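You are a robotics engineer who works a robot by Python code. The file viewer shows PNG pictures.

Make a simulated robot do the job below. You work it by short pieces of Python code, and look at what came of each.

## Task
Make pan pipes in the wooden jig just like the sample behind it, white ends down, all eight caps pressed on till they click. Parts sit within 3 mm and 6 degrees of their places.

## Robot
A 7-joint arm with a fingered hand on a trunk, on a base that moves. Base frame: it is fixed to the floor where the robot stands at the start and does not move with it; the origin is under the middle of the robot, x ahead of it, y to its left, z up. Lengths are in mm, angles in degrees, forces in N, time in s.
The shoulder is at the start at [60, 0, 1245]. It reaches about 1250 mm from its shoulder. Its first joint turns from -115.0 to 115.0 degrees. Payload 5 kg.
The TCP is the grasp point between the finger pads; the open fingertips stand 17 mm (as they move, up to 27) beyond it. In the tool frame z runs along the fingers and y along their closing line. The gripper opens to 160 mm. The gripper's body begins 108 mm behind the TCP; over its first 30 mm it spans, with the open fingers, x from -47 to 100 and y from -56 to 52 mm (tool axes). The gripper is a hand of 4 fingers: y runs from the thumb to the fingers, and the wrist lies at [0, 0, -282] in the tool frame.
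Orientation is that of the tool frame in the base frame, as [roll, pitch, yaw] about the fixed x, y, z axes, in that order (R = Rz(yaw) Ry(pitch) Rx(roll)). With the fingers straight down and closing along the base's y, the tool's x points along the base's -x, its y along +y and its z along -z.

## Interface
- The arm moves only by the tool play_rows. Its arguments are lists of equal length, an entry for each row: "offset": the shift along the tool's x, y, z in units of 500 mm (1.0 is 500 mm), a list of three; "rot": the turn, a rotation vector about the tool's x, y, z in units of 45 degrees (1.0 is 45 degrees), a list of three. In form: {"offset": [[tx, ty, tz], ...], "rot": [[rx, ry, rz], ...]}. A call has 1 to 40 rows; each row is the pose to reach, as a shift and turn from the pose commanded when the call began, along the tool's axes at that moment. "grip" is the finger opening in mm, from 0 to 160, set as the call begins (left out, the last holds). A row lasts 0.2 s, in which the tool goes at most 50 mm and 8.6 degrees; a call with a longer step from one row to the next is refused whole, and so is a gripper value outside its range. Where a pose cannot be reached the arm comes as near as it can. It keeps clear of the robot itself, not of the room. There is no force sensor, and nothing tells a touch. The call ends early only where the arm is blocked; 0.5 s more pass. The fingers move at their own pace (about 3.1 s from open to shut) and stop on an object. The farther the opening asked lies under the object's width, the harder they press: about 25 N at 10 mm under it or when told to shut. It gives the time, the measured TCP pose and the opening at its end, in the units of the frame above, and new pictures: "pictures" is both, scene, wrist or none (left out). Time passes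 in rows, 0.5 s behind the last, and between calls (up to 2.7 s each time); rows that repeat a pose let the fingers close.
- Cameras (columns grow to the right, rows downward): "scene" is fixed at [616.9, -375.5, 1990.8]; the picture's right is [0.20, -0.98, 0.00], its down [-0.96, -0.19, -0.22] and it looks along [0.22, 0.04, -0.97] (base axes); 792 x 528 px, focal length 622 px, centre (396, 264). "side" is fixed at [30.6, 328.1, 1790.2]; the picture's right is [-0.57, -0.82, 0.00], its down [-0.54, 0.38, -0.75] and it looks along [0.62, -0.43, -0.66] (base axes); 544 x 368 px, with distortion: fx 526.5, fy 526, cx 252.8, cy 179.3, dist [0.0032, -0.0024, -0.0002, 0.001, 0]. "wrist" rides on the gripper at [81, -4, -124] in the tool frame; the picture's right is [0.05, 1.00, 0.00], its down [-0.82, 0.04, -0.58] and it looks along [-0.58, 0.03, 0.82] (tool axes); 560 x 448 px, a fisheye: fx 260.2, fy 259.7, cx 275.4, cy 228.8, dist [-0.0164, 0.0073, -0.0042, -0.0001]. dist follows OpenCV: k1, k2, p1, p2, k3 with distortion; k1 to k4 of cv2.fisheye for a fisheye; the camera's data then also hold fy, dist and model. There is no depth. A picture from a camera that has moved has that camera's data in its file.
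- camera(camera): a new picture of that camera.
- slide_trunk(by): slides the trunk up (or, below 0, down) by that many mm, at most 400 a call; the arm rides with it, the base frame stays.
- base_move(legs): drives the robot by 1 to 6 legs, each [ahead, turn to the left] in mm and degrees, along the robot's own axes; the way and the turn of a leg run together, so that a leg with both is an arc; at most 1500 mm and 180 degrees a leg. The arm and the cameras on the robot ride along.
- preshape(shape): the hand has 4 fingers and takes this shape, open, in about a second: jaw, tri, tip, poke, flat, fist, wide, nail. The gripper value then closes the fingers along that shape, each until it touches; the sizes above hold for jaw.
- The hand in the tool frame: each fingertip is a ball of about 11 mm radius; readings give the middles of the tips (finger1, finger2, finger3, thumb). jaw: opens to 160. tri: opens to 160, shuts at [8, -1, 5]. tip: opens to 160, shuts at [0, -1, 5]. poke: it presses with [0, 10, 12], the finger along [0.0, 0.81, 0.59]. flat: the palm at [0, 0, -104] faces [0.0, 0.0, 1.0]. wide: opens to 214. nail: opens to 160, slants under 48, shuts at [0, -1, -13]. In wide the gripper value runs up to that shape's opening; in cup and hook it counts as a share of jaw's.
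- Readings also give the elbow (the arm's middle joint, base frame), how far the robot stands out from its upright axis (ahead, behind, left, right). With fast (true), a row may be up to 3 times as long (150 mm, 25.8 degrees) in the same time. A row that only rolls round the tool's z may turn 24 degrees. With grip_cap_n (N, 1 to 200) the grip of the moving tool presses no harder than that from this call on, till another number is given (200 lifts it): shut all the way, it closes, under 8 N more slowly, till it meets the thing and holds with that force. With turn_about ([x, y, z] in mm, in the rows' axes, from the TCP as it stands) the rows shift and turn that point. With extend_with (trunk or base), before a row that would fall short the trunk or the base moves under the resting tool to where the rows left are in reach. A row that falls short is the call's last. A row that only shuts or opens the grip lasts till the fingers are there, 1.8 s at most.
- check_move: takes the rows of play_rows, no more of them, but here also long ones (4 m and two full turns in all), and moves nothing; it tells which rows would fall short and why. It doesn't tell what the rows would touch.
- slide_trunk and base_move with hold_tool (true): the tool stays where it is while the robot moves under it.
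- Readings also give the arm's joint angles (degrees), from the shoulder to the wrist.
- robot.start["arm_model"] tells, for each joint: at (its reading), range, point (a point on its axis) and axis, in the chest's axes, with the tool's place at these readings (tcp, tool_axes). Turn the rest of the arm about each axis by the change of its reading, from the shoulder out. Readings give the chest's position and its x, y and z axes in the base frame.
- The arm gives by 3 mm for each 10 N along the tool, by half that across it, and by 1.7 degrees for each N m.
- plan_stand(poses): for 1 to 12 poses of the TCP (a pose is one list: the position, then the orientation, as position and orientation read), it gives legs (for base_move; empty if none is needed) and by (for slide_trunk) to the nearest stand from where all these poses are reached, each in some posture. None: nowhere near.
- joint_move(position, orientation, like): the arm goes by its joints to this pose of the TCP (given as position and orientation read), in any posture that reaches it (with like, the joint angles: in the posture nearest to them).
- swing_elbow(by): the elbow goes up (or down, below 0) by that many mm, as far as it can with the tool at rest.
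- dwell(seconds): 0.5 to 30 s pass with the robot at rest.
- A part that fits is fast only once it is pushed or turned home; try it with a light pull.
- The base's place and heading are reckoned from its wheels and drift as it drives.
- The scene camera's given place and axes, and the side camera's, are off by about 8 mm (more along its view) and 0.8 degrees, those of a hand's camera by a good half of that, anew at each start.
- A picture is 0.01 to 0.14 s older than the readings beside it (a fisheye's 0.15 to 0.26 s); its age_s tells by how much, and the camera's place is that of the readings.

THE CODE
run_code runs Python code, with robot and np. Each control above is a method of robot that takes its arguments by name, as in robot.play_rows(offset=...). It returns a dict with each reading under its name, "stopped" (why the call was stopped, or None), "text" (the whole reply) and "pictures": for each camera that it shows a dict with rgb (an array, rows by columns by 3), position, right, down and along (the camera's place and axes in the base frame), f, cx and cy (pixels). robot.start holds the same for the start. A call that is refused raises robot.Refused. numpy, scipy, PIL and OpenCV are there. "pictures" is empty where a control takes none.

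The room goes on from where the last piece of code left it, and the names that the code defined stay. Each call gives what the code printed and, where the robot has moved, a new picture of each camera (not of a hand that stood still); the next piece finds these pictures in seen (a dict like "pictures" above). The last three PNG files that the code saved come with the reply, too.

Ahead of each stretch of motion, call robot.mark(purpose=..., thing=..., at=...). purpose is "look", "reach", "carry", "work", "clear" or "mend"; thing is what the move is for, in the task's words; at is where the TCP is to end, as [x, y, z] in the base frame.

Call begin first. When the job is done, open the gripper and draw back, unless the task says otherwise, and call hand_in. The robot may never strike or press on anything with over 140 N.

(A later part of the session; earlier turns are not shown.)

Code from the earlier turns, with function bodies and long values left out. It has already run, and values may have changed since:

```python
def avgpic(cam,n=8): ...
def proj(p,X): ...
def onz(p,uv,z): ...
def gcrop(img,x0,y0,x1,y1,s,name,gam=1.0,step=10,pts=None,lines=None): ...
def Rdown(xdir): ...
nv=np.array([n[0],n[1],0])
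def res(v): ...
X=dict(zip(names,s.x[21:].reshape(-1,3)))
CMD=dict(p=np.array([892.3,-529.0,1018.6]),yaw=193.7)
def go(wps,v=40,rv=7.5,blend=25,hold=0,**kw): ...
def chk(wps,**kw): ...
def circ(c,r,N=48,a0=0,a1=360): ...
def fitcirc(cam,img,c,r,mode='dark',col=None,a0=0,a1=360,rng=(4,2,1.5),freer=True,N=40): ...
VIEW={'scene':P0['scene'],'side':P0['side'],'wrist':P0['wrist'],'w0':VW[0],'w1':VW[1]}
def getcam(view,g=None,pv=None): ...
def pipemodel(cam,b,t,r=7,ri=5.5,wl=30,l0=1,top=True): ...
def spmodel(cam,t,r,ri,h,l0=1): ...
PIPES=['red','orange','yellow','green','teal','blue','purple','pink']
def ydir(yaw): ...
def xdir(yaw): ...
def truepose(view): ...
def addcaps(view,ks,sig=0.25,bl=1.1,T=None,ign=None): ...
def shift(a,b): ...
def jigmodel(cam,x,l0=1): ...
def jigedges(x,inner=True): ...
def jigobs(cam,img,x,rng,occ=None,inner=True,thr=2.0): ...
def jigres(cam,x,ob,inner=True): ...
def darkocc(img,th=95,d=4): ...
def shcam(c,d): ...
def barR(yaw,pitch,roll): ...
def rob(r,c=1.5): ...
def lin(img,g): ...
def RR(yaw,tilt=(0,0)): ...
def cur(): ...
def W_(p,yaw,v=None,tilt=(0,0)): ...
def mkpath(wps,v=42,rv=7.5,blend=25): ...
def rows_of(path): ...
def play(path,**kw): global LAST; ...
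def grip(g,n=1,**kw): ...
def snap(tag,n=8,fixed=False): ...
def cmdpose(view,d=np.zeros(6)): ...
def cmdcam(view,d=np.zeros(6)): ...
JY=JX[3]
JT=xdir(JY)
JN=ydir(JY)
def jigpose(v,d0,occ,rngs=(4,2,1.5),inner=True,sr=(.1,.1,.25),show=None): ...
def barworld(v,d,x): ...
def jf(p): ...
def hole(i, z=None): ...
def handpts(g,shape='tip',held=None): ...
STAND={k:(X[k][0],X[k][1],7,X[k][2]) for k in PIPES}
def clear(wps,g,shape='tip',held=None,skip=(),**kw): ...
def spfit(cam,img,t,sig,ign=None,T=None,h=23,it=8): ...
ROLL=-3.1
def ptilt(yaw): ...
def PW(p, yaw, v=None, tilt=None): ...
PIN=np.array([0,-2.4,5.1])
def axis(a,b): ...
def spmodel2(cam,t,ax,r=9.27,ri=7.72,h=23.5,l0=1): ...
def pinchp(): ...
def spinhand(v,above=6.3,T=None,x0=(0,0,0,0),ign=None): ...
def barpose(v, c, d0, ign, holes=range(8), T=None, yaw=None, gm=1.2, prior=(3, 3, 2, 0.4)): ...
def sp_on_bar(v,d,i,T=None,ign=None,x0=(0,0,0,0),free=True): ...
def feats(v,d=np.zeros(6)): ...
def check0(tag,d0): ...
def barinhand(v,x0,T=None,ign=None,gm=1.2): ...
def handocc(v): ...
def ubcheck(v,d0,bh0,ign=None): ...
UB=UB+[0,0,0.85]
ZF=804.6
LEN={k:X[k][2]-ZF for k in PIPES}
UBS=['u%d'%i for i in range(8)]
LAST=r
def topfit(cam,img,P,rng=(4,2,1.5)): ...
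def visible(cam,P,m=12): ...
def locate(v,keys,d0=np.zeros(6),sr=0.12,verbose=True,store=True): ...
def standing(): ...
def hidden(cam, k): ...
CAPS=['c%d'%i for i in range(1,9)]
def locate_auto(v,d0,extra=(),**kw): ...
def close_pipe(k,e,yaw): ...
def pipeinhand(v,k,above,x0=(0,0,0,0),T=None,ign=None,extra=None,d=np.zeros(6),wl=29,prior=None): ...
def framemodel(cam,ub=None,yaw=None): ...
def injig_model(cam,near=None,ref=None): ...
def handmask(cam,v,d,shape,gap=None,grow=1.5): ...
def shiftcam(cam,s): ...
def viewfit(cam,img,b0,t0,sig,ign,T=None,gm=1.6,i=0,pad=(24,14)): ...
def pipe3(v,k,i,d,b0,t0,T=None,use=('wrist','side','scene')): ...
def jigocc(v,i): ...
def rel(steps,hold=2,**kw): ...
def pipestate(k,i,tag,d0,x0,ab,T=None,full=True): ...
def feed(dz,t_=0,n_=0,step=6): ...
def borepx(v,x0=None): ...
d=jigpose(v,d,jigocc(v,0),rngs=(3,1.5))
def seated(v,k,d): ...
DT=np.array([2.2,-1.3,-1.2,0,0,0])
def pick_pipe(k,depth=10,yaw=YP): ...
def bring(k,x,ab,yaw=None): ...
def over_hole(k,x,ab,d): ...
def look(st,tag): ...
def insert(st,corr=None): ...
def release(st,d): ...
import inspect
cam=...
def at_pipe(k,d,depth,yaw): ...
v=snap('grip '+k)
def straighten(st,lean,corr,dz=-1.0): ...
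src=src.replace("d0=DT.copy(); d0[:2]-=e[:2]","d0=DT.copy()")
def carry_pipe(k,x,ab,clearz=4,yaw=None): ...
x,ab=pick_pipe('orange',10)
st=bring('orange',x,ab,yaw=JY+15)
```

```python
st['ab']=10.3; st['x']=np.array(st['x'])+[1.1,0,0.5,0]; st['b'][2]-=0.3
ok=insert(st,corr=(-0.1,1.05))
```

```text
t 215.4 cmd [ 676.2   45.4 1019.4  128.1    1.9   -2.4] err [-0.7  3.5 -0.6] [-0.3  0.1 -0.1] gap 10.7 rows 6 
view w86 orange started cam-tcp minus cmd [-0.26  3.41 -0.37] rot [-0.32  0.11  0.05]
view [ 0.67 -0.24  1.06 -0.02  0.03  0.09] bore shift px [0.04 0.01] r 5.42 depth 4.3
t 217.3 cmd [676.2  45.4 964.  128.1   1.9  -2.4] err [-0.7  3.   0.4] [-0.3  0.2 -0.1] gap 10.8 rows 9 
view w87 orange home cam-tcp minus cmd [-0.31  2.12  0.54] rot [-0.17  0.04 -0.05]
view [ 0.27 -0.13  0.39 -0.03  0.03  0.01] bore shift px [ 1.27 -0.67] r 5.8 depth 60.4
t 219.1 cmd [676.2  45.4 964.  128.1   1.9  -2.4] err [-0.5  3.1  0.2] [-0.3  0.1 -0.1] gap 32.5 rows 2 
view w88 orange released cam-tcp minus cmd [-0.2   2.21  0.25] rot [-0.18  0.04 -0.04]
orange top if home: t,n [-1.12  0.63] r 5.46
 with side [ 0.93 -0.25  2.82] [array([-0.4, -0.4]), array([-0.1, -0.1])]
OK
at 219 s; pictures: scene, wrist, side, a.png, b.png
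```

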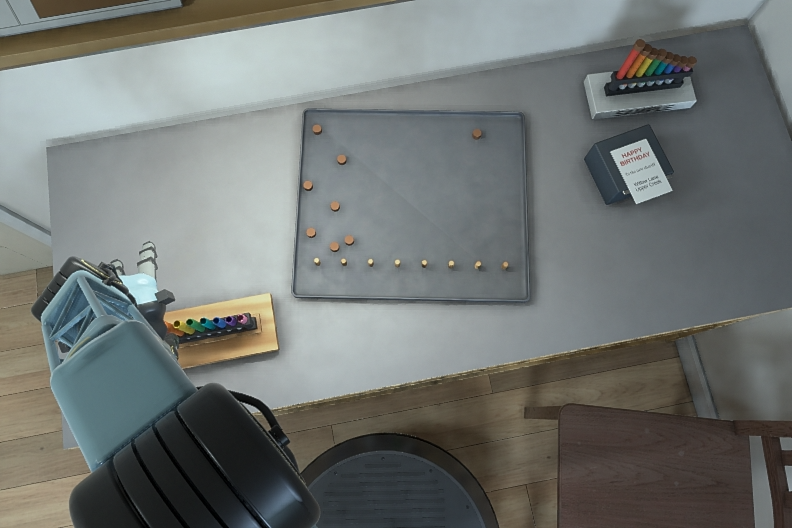

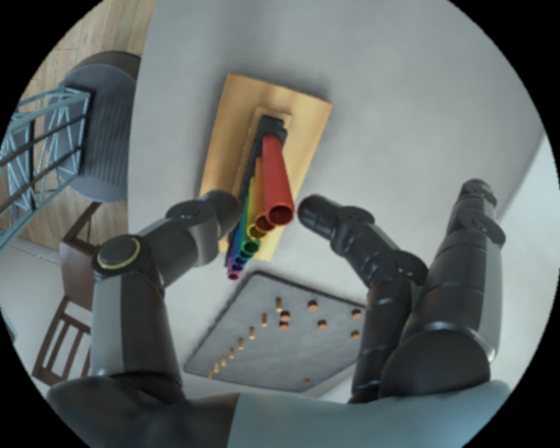

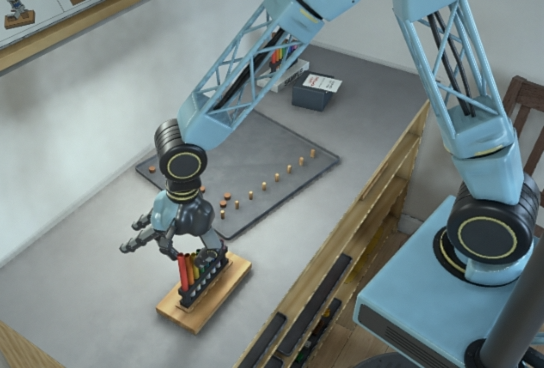

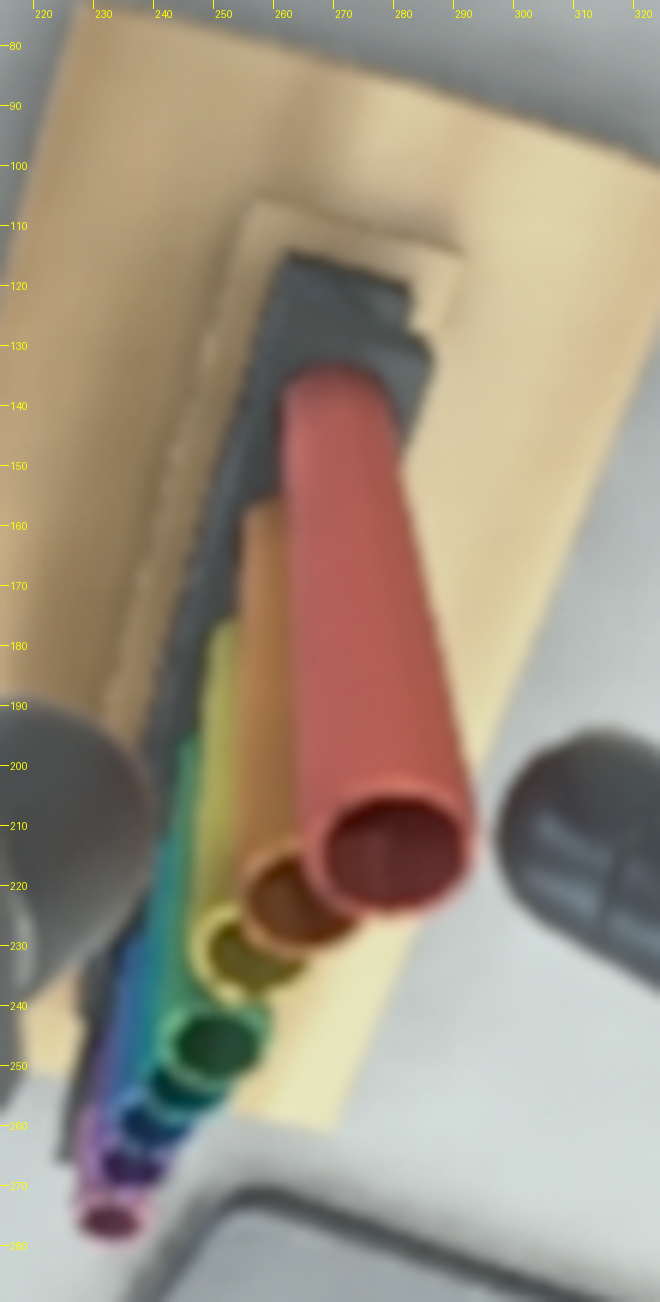

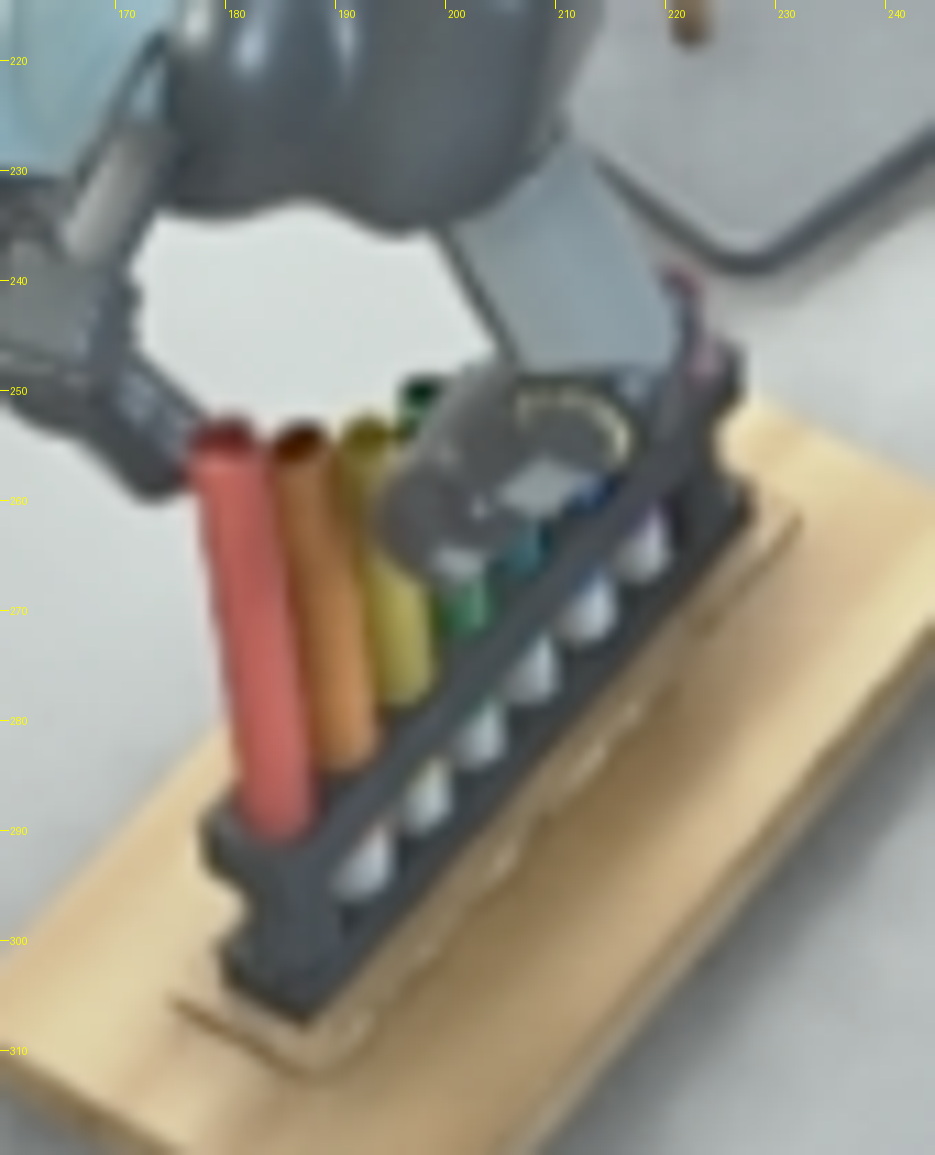

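```python
for nm in VIEW:
    r=VIEW[nm].get('r') if isinstance(VIEW[nm],dict) else None
    if r and 'fingertips' in r and nm[0]=='w' and int(nm[1:])>=20 and ('at ' in VIEW[nm]['tag'] or 'grip' in VIEW[nm]['tag'] or 'over hole' in VIEW[nm]['tag']): print(nm,VIEW[nm]['tag'],r['finger_gap'],r['fingertips'])
gcrop(VIEW['w75']['rgb'],280,20,560,260,5,'a.png',0.8,step=20)
sc=avgpic('scene',8)['rgb']; gcrop(sc,285,100,385,305,6,'b.png',0.8)
sd_=avgpic('side',8)['rgb']; gcrop(VIEW['w60' if 'side' in VIEW['w60'] else 'w88'].get('side'),125,130,285,250,8,'c.png',0.8)
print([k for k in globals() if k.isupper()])
```

```text
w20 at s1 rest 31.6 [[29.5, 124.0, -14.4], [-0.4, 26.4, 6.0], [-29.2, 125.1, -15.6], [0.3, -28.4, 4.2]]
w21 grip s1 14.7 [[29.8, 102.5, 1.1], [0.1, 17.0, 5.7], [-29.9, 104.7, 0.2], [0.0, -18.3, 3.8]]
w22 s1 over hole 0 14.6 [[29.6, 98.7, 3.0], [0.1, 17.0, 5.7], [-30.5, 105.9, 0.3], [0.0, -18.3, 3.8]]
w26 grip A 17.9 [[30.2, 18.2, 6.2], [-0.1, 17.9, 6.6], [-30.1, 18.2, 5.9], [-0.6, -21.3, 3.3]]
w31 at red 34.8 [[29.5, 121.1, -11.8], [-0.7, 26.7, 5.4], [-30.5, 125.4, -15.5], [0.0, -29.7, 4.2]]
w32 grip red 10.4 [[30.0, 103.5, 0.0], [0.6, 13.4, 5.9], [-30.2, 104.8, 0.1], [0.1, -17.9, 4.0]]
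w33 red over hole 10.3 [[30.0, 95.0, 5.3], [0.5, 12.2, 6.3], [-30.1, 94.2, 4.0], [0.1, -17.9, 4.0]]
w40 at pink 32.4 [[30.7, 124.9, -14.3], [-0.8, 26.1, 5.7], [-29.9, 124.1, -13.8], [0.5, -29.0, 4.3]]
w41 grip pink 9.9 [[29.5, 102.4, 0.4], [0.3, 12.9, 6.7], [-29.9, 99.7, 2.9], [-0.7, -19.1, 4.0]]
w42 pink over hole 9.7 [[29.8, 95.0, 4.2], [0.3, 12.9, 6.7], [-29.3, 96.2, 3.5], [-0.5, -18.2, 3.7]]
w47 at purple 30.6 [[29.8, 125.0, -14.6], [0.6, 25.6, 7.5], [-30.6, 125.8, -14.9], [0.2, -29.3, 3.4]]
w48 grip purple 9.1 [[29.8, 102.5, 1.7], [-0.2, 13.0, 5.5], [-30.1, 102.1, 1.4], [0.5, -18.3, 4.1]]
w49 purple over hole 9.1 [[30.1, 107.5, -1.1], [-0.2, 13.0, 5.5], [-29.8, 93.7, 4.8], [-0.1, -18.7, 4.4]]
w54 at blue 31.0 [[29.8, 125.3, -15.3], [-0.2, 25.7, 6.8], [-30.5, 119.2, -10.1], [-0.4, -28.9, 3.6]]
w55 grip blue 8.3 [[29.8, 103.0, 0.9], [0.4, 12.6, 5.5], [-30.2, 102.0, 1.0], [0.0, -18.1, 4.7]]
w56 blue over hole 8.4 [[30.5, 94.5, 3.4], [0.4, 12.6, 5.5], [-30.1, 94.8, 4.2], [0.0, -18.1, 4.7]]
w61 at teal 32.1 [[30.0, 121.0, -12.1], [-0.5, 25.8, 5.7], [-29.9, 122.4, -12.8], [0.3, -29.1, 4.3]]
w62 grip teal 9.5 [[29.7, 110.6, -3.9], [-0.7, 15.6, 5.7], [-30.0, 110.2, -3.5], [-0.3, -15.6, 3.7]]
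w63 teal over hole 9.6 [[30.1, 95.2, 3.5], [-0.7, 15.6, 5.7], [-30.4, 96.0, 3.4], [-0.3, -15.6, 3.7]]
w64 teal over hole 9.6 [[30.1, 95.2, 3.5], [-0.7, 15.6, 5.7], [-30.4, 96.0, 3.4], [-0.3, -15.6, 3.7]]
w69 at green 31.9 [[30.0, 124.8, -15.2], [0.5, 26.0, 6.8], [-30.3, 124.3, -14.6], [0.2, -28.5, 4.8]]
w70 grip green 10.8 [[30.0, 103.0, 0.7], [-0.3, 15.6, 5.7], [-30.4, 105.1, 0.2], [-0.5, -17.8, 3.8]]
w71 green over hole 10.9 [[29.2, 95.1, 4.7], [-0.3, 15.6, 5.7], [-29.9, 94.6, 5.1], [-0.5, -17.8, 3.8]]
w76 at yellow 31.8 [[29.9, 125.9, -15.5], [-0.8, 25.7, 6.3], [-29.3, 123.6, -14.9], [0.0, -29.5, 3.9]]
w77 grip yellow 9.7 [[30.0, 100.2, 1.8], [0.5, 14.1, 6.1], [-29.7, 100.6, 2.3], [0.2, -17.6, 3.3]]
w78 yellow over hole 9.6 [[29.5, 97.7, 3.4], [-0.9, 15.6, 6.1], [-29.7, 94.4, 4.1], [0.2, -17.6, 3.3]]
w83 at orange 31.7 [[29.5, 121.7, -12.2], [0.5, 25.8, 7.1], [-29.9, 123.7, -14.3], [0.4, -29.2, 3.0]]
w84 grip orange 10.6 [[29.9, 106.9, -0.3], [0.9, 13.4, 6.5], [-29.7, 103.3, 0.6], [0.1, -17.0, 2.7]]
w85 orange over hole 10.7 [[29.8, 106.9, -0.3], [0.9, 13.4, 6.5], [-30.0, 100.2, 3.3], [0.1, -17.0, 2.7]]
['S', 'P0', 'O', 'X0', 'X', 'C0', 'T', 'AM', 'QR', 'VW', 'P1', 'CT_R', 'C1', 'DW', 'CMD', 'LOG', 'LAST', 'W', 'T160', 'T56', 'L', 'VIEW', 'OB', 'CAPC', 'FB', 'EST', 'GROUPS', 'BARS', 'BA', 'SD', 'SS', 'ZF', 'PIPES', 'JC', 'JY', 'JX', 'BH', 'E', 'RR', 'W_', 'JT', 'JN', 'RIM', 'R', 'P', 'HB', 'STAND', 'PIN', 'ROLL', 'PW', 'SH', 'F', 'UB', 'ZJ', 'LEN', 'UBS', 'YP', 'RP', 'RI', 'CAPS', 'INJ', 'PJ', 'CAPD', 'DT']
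at 219 s; pictures: a.png, b.png, c.png
```

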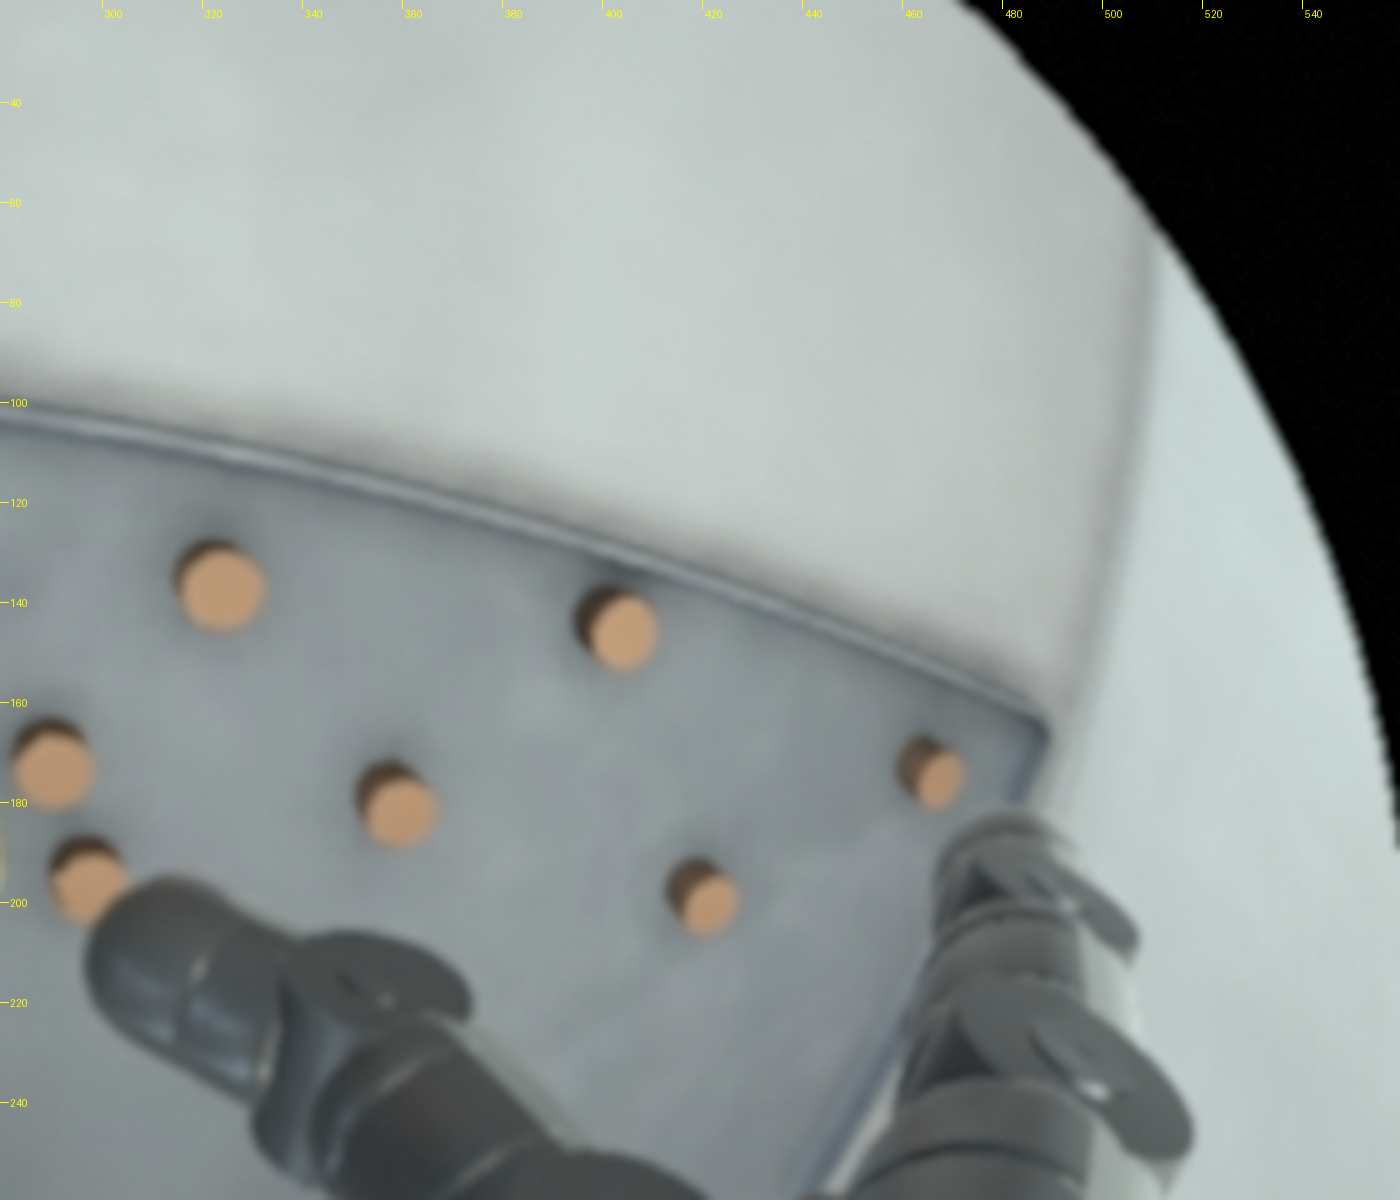

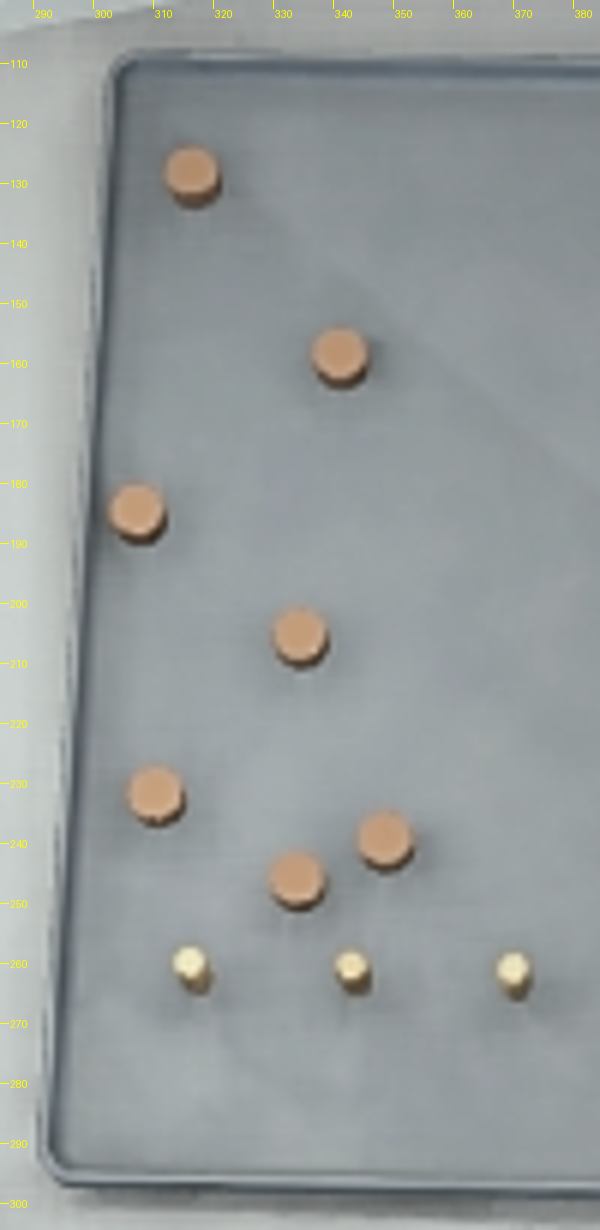

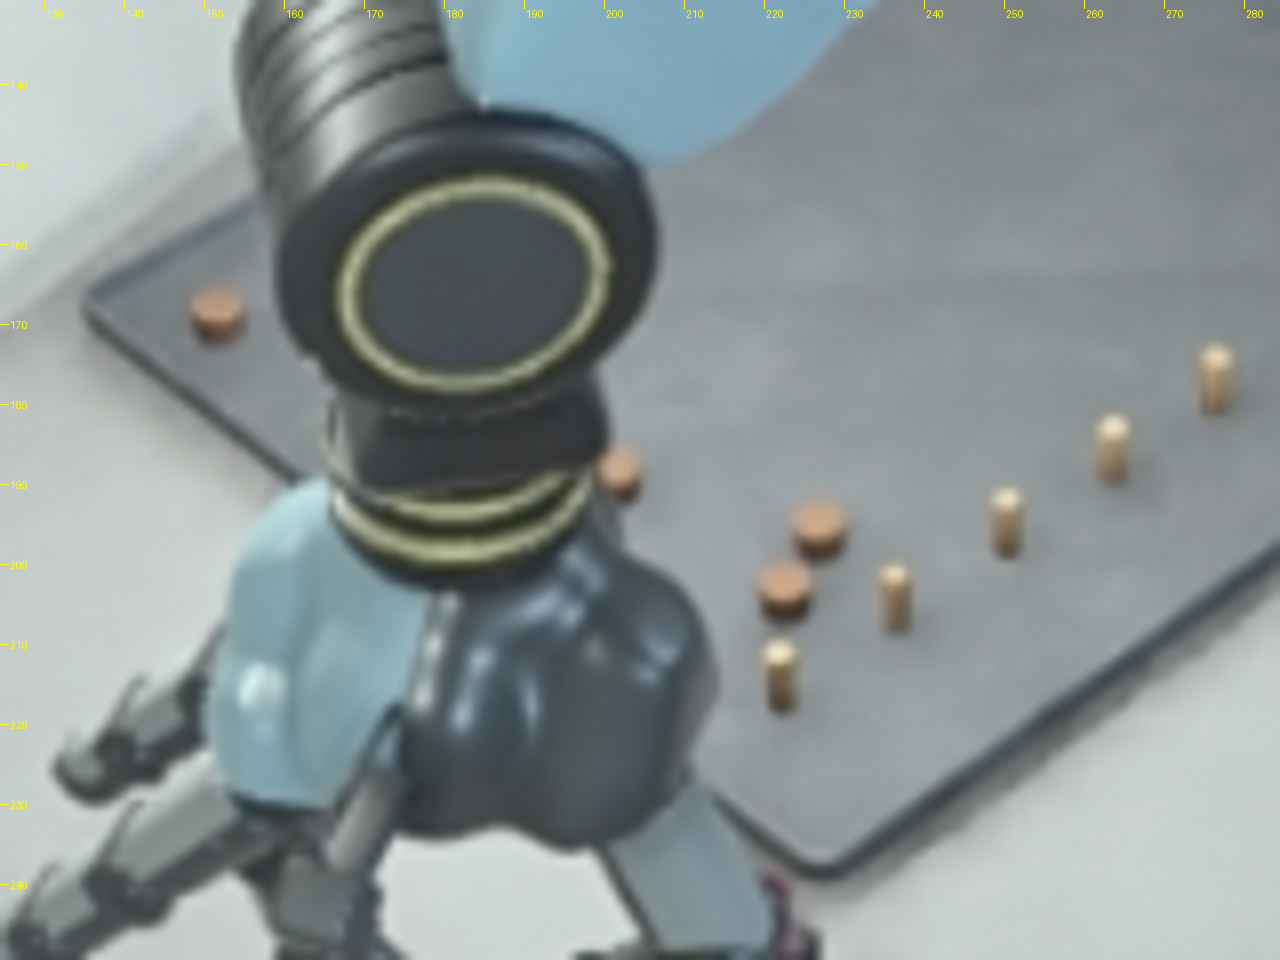

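```python
cs=getcam('scene'); cw=cmdcam('w75',DT)
for z in (806,809,812,815,818):
    A=onz(cs,np.array([[301.9,120],[292.6,280]]),z); B=onz(cw,np.array([[300,104.5],[400,129.],[470,155]]),z)
    u=(A[1]-A[0])/np.linalg.norm(A[1]-A[0]); print(z,np.round([np.cross(u,b-A[0])[2] for b in B],1))
ZR=814.
TC=onz(cs,np.array([[302.6,108.2],[525.0,112.5],[530.5,301.5],[291.8,296.2]]),ZR); print(TC.round(1))
gcrop(sc,500,100,540,310,5,'a.png',0.8)
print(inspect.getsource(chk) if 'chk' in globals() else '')
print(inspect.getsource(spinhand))
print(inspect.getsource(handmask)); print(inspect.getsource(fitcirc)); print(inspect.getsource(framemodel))
```

```text
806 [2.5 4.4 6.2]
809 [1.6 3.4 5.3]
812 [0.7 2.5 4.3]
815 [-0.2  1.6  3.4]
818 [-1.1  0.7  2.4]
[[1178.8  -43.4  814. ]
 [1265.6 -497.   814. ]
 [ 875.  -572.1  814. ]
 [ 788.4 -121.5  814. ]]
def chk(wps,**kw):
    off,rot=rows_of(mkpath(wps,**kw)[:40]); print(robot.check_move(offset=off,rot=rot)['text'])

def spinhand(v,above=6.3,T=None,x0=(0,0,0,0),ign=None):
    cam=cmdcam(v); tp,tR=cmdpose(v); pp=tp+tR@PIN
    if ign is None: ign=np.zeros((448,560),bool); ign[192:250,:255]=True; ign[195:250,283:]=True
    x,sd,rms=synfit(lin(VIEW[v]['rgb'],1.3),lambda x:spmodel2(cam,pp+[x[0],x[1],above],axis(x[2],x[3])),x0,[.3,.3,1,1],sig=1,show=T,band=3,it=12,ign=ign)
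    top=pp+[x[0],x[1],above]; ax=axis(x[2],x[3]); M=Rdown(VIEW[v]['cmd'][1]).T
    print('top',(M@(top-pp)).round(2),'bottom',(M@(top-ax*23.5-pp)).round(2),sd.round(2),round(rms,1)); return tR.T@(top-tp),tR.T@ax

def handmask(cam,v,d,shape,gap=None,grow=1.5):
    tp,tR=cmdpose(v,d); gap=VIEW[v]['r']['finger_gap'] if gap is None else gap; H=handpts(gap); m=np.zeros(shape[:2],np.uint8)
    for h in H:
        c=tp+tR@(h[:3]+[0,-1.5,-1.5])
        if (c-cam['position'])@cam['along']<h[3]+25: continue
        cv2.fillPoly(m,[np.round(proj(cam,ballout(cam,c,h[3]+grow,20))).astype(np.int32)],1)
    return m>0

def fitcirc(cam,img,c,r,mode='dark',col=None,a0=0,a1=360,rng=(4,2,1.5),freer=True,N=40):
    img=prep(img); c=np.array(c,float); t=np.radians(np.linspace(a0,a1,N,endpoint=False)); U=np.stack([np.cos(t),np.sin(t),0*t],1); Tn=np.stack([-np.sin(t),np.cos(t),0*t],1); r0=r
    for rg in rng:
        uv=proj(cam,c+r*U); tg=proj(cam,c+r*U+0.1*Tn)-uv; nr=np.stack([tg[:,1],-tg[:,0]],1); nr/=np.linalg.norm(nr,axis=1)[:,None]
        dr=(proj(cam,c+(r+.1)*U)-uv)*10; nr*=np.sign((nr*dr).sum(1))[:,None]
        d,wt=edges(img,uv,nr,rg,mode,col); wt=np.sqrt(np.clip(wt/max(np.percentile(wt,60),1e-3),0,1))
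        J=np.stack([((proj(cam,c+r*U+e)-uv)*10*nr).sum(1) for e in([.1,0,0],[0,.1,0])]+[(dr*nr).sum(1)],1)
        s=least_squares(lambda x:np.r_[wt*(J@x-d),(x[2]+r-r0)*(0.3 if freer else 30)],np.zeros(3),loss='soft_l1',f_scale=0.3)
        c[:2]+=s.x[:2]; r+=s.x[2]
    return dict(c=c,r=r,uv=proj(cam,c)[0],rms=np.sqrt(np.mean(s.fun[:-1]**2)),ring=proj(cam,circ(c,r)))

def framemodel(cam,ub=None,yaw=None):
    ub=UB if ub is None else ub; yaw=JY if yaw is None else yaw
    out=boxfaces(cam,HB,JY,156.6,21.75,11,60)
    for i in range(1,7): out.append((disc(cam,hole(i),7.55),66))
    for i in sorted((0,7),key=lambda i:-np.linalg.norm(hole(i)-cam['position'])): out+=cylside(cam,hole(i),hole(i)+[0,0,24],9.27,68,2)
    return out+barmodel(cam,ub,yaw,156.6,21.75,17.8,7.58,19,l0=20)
at 219 s; pictures: a.png
```

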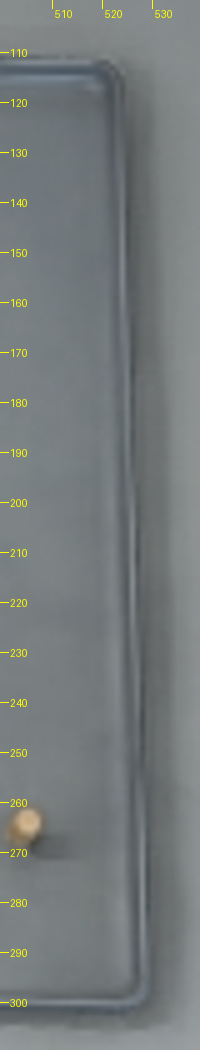

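```python
TC=onz(cs,np.array([[302.6,108.2],[523.3,112.3],[528.7,300.3],[291.8,296.2]]),815.)
RIMP=np.vstack([np.linspace(TC[i],TC[(i+1)%4],100) for i in range(4)])
def caphand(g):
    P=[]
    def link(a,b,r0,r1,n=6):
        for t in np.linspace(0,1,n): P.append(np.r_[np.array(a)*(1-t)+np.array(b)*t,r0*(1-t)+r1*t])
    yf=g/2+10; yt=-g/2-13
    link((0,yf,6),(0,yf+30,-13),11,14); link((0,yf+30,-13),(0,72,-42),14,16); link((0,72,-42),(0,42,-112),16,16)
    link((0,yt,4),(0,yt-24,-11),11.5,16); link((0,yt-24,-11),(0,-76,-38),16,18); link((0,-76,-38),(0,-42,-112),18,18)
    for x_ in(-30,30):
        for yi,zi in ([(125,-15)] if g>25 else [(115,-7),(104,0.5),(94,4.5)]): link((x_,yi,zi),(x_,(yi+42)/2+15,-55),11,15)
    return np.array(P)
def capclear(c,yaw,rest,detail=False):
    R_=RR(yaw,ptilt(yaw)); tp=np.r_[X[c][:2],ZF+11]-R_@PIN; best={}
    ob={k:(*X[k][:2],8.7,817.) for k in rest if k!=c}; ob.update({k:s for k,s in STAND.items() if k[:3]=='peg'})
    for g in(30,22,14):
        H=caphand(g); Pw=tp+H[:,:3]@R_.T
        for k,(x_,y_,r_,z_) in ob.items():
            d=np.hypot(np.maximum(np.hypot(Pw[:,0]-x_,Pw[:,1]-y_)-r_,0),np.maximum(Pw[:,2]-z_,0))-H[:,3]; best[k]=min(best.get(k,1e9),d.min())
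        dd=np.hypot(np.maximum(np.linalg.norm(Pw[:,None,:2]-RIMP[None,:,:2],axis=2).min(1)-3,0),np.maximum(Pw[:,2]-816,0))-H[:,3]; best['rim']=min(best.get('rim',1e9),dd.min())
        best['wall']=min(best.get('wall',1e9),(1095-Pw@nv-H[:,3]).min()-8)
    k=min(best,key=best.get); return (best[k],k) if not detail else best
ys=np.arange(50,215,8)
print('    ',' '.join('%4d'%y for y in ys))
for c in CAPS:
    print(c,'all ',' '.join('%4.0f'%capclear(c,y,CAPS)[0] for y in ys)); print(c,'none',' '.join('%4.0f'%capclear(c,y,[])[0] for y in ys))
print(LAST['joint_angles'] if 'joint_angles' in LAST else LAST.keys())
```

```text
50   58   66   74   82   90   98  106  114  122  130  138  146  154  162  170  178  186  194  202  210
c1 all   -29  -42  -53  -62  -69  -73  -74  -73  -72  -74  -74  -72  -67  -59  -50  -38  -24  -10  -10   -9   -8
c1 none  -29  -42  -53  -62  -69  -73  -74  -73  -72  -74  -74  -72  -67  -59  -50  -38  -24  -10  -10   -9   -8
c2 all    10    3   -0   -1   -2   -1   -1   -1   -2   -3   -1   -6   -5   -2   -1   -5   -6   -3   -2   -5   -6
c2 none   10    3   -0   -1   -2   -1   -1   -1   -2   -2   -1   -6   -5   -2   -0   -5   -6   -3   -2   -5   -6
c3 all   -12  -12  -10  -10   -7   -3   -5    2   -2   -6   -8  -11  -11  -11  -11  -11  -11  -11  -11  -11  -11
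c3 none  -12  -12  -10  -10   -7   -3   -5    2   -2   -6   -8  -11  -11  -11  -11  -11  -11  -11  -11  -11  -11
c4 all     4    2    2   -7   -7    1    8   -5   -7   -3   -6   -4    1    0   -5   -6   -1    5    7    1   -4
c4 none   17   21   27   32   28   28   31   24   11    0   -6   -4    1    0   -5   -6   -1    5    7    1   -4
c5 all    -9   -8   -6   -3   -4   -7   -5   -8  -12  -11   -7   -6   -6   -7   -8  -10  -11  -11  -11  -11  -10
c5 none   -9   -8   -6   -3    1    5   -5   -8  -12  -11   -5   -6   -6   -7   -8  -10  -11  -11  -11  -11  -10
c6 all   -12  -10   -6   -7  -14  -16  -15   -9   -3    3   -3   -9  -11   -8   -4   -5   -5   -4   -7  -11  -11
c6 none   -3   -0   -1   -7  -14  -16  -15   -9   -3    3   -3   -9  -11   -8   -4   -5   -5   -4   -3   -5   -5
c7 all   -16  -16  -13   -7   -1   -1    3   -2   -8  -13  -16  -15  -12   -7   -3   -6   -3   -5   -8  -11  -12
c7 none  -16  -16  -13   -7   -1    4    3   -2   -8  -13  -16  -15  -12   -7   -3   -6   -3    3    4   -1   -5
c8 all    -6   -6    0    1    0   -2   -4   -3   -1   -4   -4   -2   -6    1   10    1   -6   -1   11   23   16
c8 none   -6   -6    0    1    0   -2   -4   -3   -1   -4   -4   -2   -6    1   10    1   -6   -1   11   23   16
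dict_keys(['stopped', 'text', 'time_s', 'position', 'orientation', 'finger_gap', 'shape', 'fingertips', 'joint angles', 'elbow', "joints allow a turn about the tool's z of", 'trunk travel left (down, up)', 'robot x, y, heading', 'stands out', 'chest position', 'chest axes', 'pictures', 'err'])
at 219 s; pictures: none, as the robot has not moved
```

```python
ROLL0=ROLL; print(ROLL); ROLL=-3.9
def caphand(g,gc=10):
    P=[]
    def link(a,b,r0,r1,n=8):
        for t in np.linspace(0,1,n): P.append(np.r_[np.array(a)*(1-t)+np.array(b)*t,r0*(1-t)+r1*t])
    yf=g/2+10; yt=-g/2-13
    link((0,yf,6),(0,yf+30,-13),11,14); link((0,yf+30,-13),(0,72,-42),14,16); link((0,72,-42),(0,42,-112),16,16)
    link((0,yt,4),(0,yt-24,-11),11.5,16); link((0,yt-24,-11),(0,-76,-38),16,18); link((0,-76,-38),(0,-42,-112),18,18)
    gg=g if g>20 else gc; yi=94+gg; zi=np.interp(gg,[0,8,12,16,28,32],[4.5,1,-1.2,-3.7,-12,-15])
    for x_ in(-30,30): link((x_,yi,zi),(x_,(yi+42)/2+15,-55),11,15)
    link((50,0,-125),(82,-4,-125),18,18); link((0,0,-150),(0,0,-282),55,55)
    return np.array(P)
ys=np.arange(50,265,8)
print('       ',' '.join('%4d'%y for y in ys))
rest=['c4','c3','c2','c5','c7','c6','c8','c1']
for j,c in enumerate(rest):
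    print(c,'    ',' '.join('%4.0f'%capclear(c,y,rest[j:])[0] for y in ys)); print('       ',' '.join('%4s'%capclear(c,y,rest[j:])[1].replace('peg_','')[:3] for y in ys))
print(LAST['joint angles'],LAST["joints allow a turn about the tool's z of"])
```

```text
-3.1
          50   58   66   74   82   90   98  106  114  122  130  138  146  154  162  170  178  186  194  202  210  218  226  234  242  250  258
c4         4    1    1    1    0    5    9    1    0    3    1    4    8    2    1    5   11   13   13   13    7    1    1    8    5   -7   -2
          c5   c5   c5   c2   c2   c2   c7   c2   c2  rim  rim  rim   c3  rim  rim  rim  rim  rim  rim  rim  rim  rim  rim  rim  yel  yel  yel
c3       -12  -12  -11  -10   -7   -4    1    2   -2   -6   -8  -10  -11  -11  -11  -11  -11  -11  -11  -11  -11  -11  -11  -11  -10   -9   -6
         rim  rim  rim  rim  rim  rim  rim  rim  rim  rim  rim  rim  rim  rim  rim  rim  rim  rim  rim  rim  rim  rim  rim  rim  rim  rim  rim
c2        11    5    2    1    1    1    1    1    1    1    1    1    4    8    2    1    4    8   10    5    1    1    6    5    1    1    6
         rim  rim  rim  rim  rim  rim  rim  rim  rim  rim  rim  rim  rim  rim  rim  rim  rim  rim  rim  rim  rim  rim  rim  rim  rim  rim  rim
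c5       -10   -8   -6   -4   -0    5   -1   -8  -13  -11   -5   -3   -6   -7   -8   -9  -10  -10  -10  -10  -10   -9   -8   -6   -4   -1    2
         rim  rim  rim  rim  rim  rim  yel  yel  yel  yel  yel  rim  rim  rim  rim  rim  rim  rim  rim  rim  rim  rim  rim  rim  rim  rim  rim
c7       -16  -16  -13   -7   -1    5    2   -2   -8  -13  -16  -15  -12   -6   -1   -1   -1   -5   -8  -12  -12  -12  -12  -13  -13   -7   -1
         yel  yel  yel  yel  yel  yel  blu  blu  blu  blu  blu  blu  blu  blu  blu  red   c6   c6   c6   c6   c6   c6   c6  yel  yel  yel  yel
c6        -4   -1   -1   -7  -14  -16  -15   -9   -3    3   -3   -9  -12   -8   -2    1    1    1    1    1    1    1    1    2    4   -1   -7
         yel  yel  blu  blu  blu  blu  blu  blu  blu  blu  red  red  red  red  red  rim  rim  rim  rim  rim  rim  rim  rim  rim  blu  blu  blu
c8         1    2    3    2    1   -1   -3   -2   -0   -3   -3   -0    1    3   13    7    1    3   14   22   16   10    5    1   -2   -4   -5
         rim  rim  rim  rim  rim  wal  wal  wal  rim  wal  wal  wal  rim  rim  rim  rim  rim  rim  rim  rim  rim  rim  rim  rim  rim  rim  rim
c1       -29  -42  -52  -61  -67  -72  -73  -72  -70  -73  -73  -70  -65  -58  -49  -37  -24   -9   -9   -9   -8   -8   -7   -5   -4   -8  -15
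         wal  wal  wal  wal  wal  wal  wal  wal  wal  wal  wal  wal  wal  wal  wal  wal  wal  rim  rim  rim  rim  rim  rim  rim  rim  wal  wal
[-13.8, 24.6, 28.8, 119.7, -21.0, 37.4, 32.2] [220.0, -240.0]
at 219 s; pictures: none, as the robot has not moved
```

```python
RC,HC=8.7,12.4
for c in CAPS: STAND[c]=(*X[c][:2],RC,817.)
def reach_cap(c,yaw,up=None,g=28):
    p0=pinchp(); y0=CMD['yaw']; hov=np.r_[X[c][:2],817+17]-DT[:3]
    zt=max(s_[3] for kk,s_ in STAND.items() if kk[0]=='J' and np.hypot(s_[0]-p0[0],s_[1]-p0[1])<25 and (np.array(s_[:2])-p0[:2])@JT[:2]<10)
    up=zt+16-p0[2] if up is None else up
    wp=[PW(p0+[0,0,up],y0,20,CMD['tilt']),PW(p0+JN*45-JT*28+[0,0,up+4],y0+(yaw-y0)*0.15,36),PW(hov+[-20,12,42],yaw,42),PW(hov,yaw,16)]
    return wp,hov
wp,hov=reach_cap('c4',97)
print(clear(wp,32,blend=25,skip=UBS))
robot.mark(purpose='reach',thing='cap',at=[*X['c4'][:2],820.])
assert clear(wp,32,blend=25,skip=UBS)>1.5
go(wp,blend=25,hold=2,grip=28)
v=snap('over c4',fixed=True); d,F=locate_auto(v,DT,extra=['c4']); cam=cmdcam(v,d)
gcrop(VIEW[v]['rgb'],180,120,380,290,7,'a.png',0.8,lines=[proj(cam,circ(X[c],RC)) for c in CAPS])
gcrop(VIEW[v]['side'],160,225,245,320,11,'b.png',0.7); gcrop(VIEW[v]['scene'],135,290,285,375,9,'c.png',0.7)
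```

```text
clearance {'Jorange': 0, 'Jyellow': 5, 'c4': 10, 'Jred': 12}
-0.335500732264725
clearance {'Jorange': 0, 'Jyellow': 5, 'c4': 10, 'Jred': 12}
Traceback (most recent call last):
  File "code87", line 13, in <module>
    assert clear(wp,32,blend=25,skip=UBS)>1.5
           ^^^^^^^^^^^^^^^^^^^^^^^^^^^^^^^^^^
AssertionError
at 219 s; pictures: none, as the robot has not moved
```

```python
wp,hov=reach_cap('c4',97,up=38)
assert clear(wp,31,blend=22,skip=UBS)>1.5
robot.mark(purpose='reach',thing='cap',at=[*X['c4'][:2],820.])
go(wp,blend=22,hold=2,grip=29)
v=snap('over c4',fixed=True); d,F=locate_auto(v,DT,extra=['c4']); cam=cmdcam(v,d)
gcrop(VIEW[v]['rgb'],180,120,380,290,7,'a.png',0.8,lines=[proj(cam,circ(X[c],RC)) for c in CAPS])
gcrop(VIEW[v]['side'],160,225,245,320,11,'b.png',0.7); gcrop(VIEW[v]['scene'],135,290,285,375,9,'c.png',0.7)
```

```text
clearance {'Jorange': 2, 'Jyellow': 5, 'c4': 10, 'Jred': 12}
t 222.7 cmd [ 984.4 -157.2  840.5   97.     0.5   -3.9] err [-0.1  2.3 -0.1] [ 0.1 -0.1  0.2] gap 29.8 rows 17 
view w89 over c4 cam-tcp minus cmd [ 0.76  1.43 -0.15] rot [ 0.14 -0.14  0.27]
w89 offset [ 1.71 -1.61 -2.   -0.01  0.    0.1 ] {'c1': [-0.0, 0.0], 'c3': [-0.1, -0.1], 'c4': [0.0, 0.0], 'c5': [0.1, 0.1]}
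at 223 s; pictures: scene, wrist, side, a.png, b.png, c.png
```

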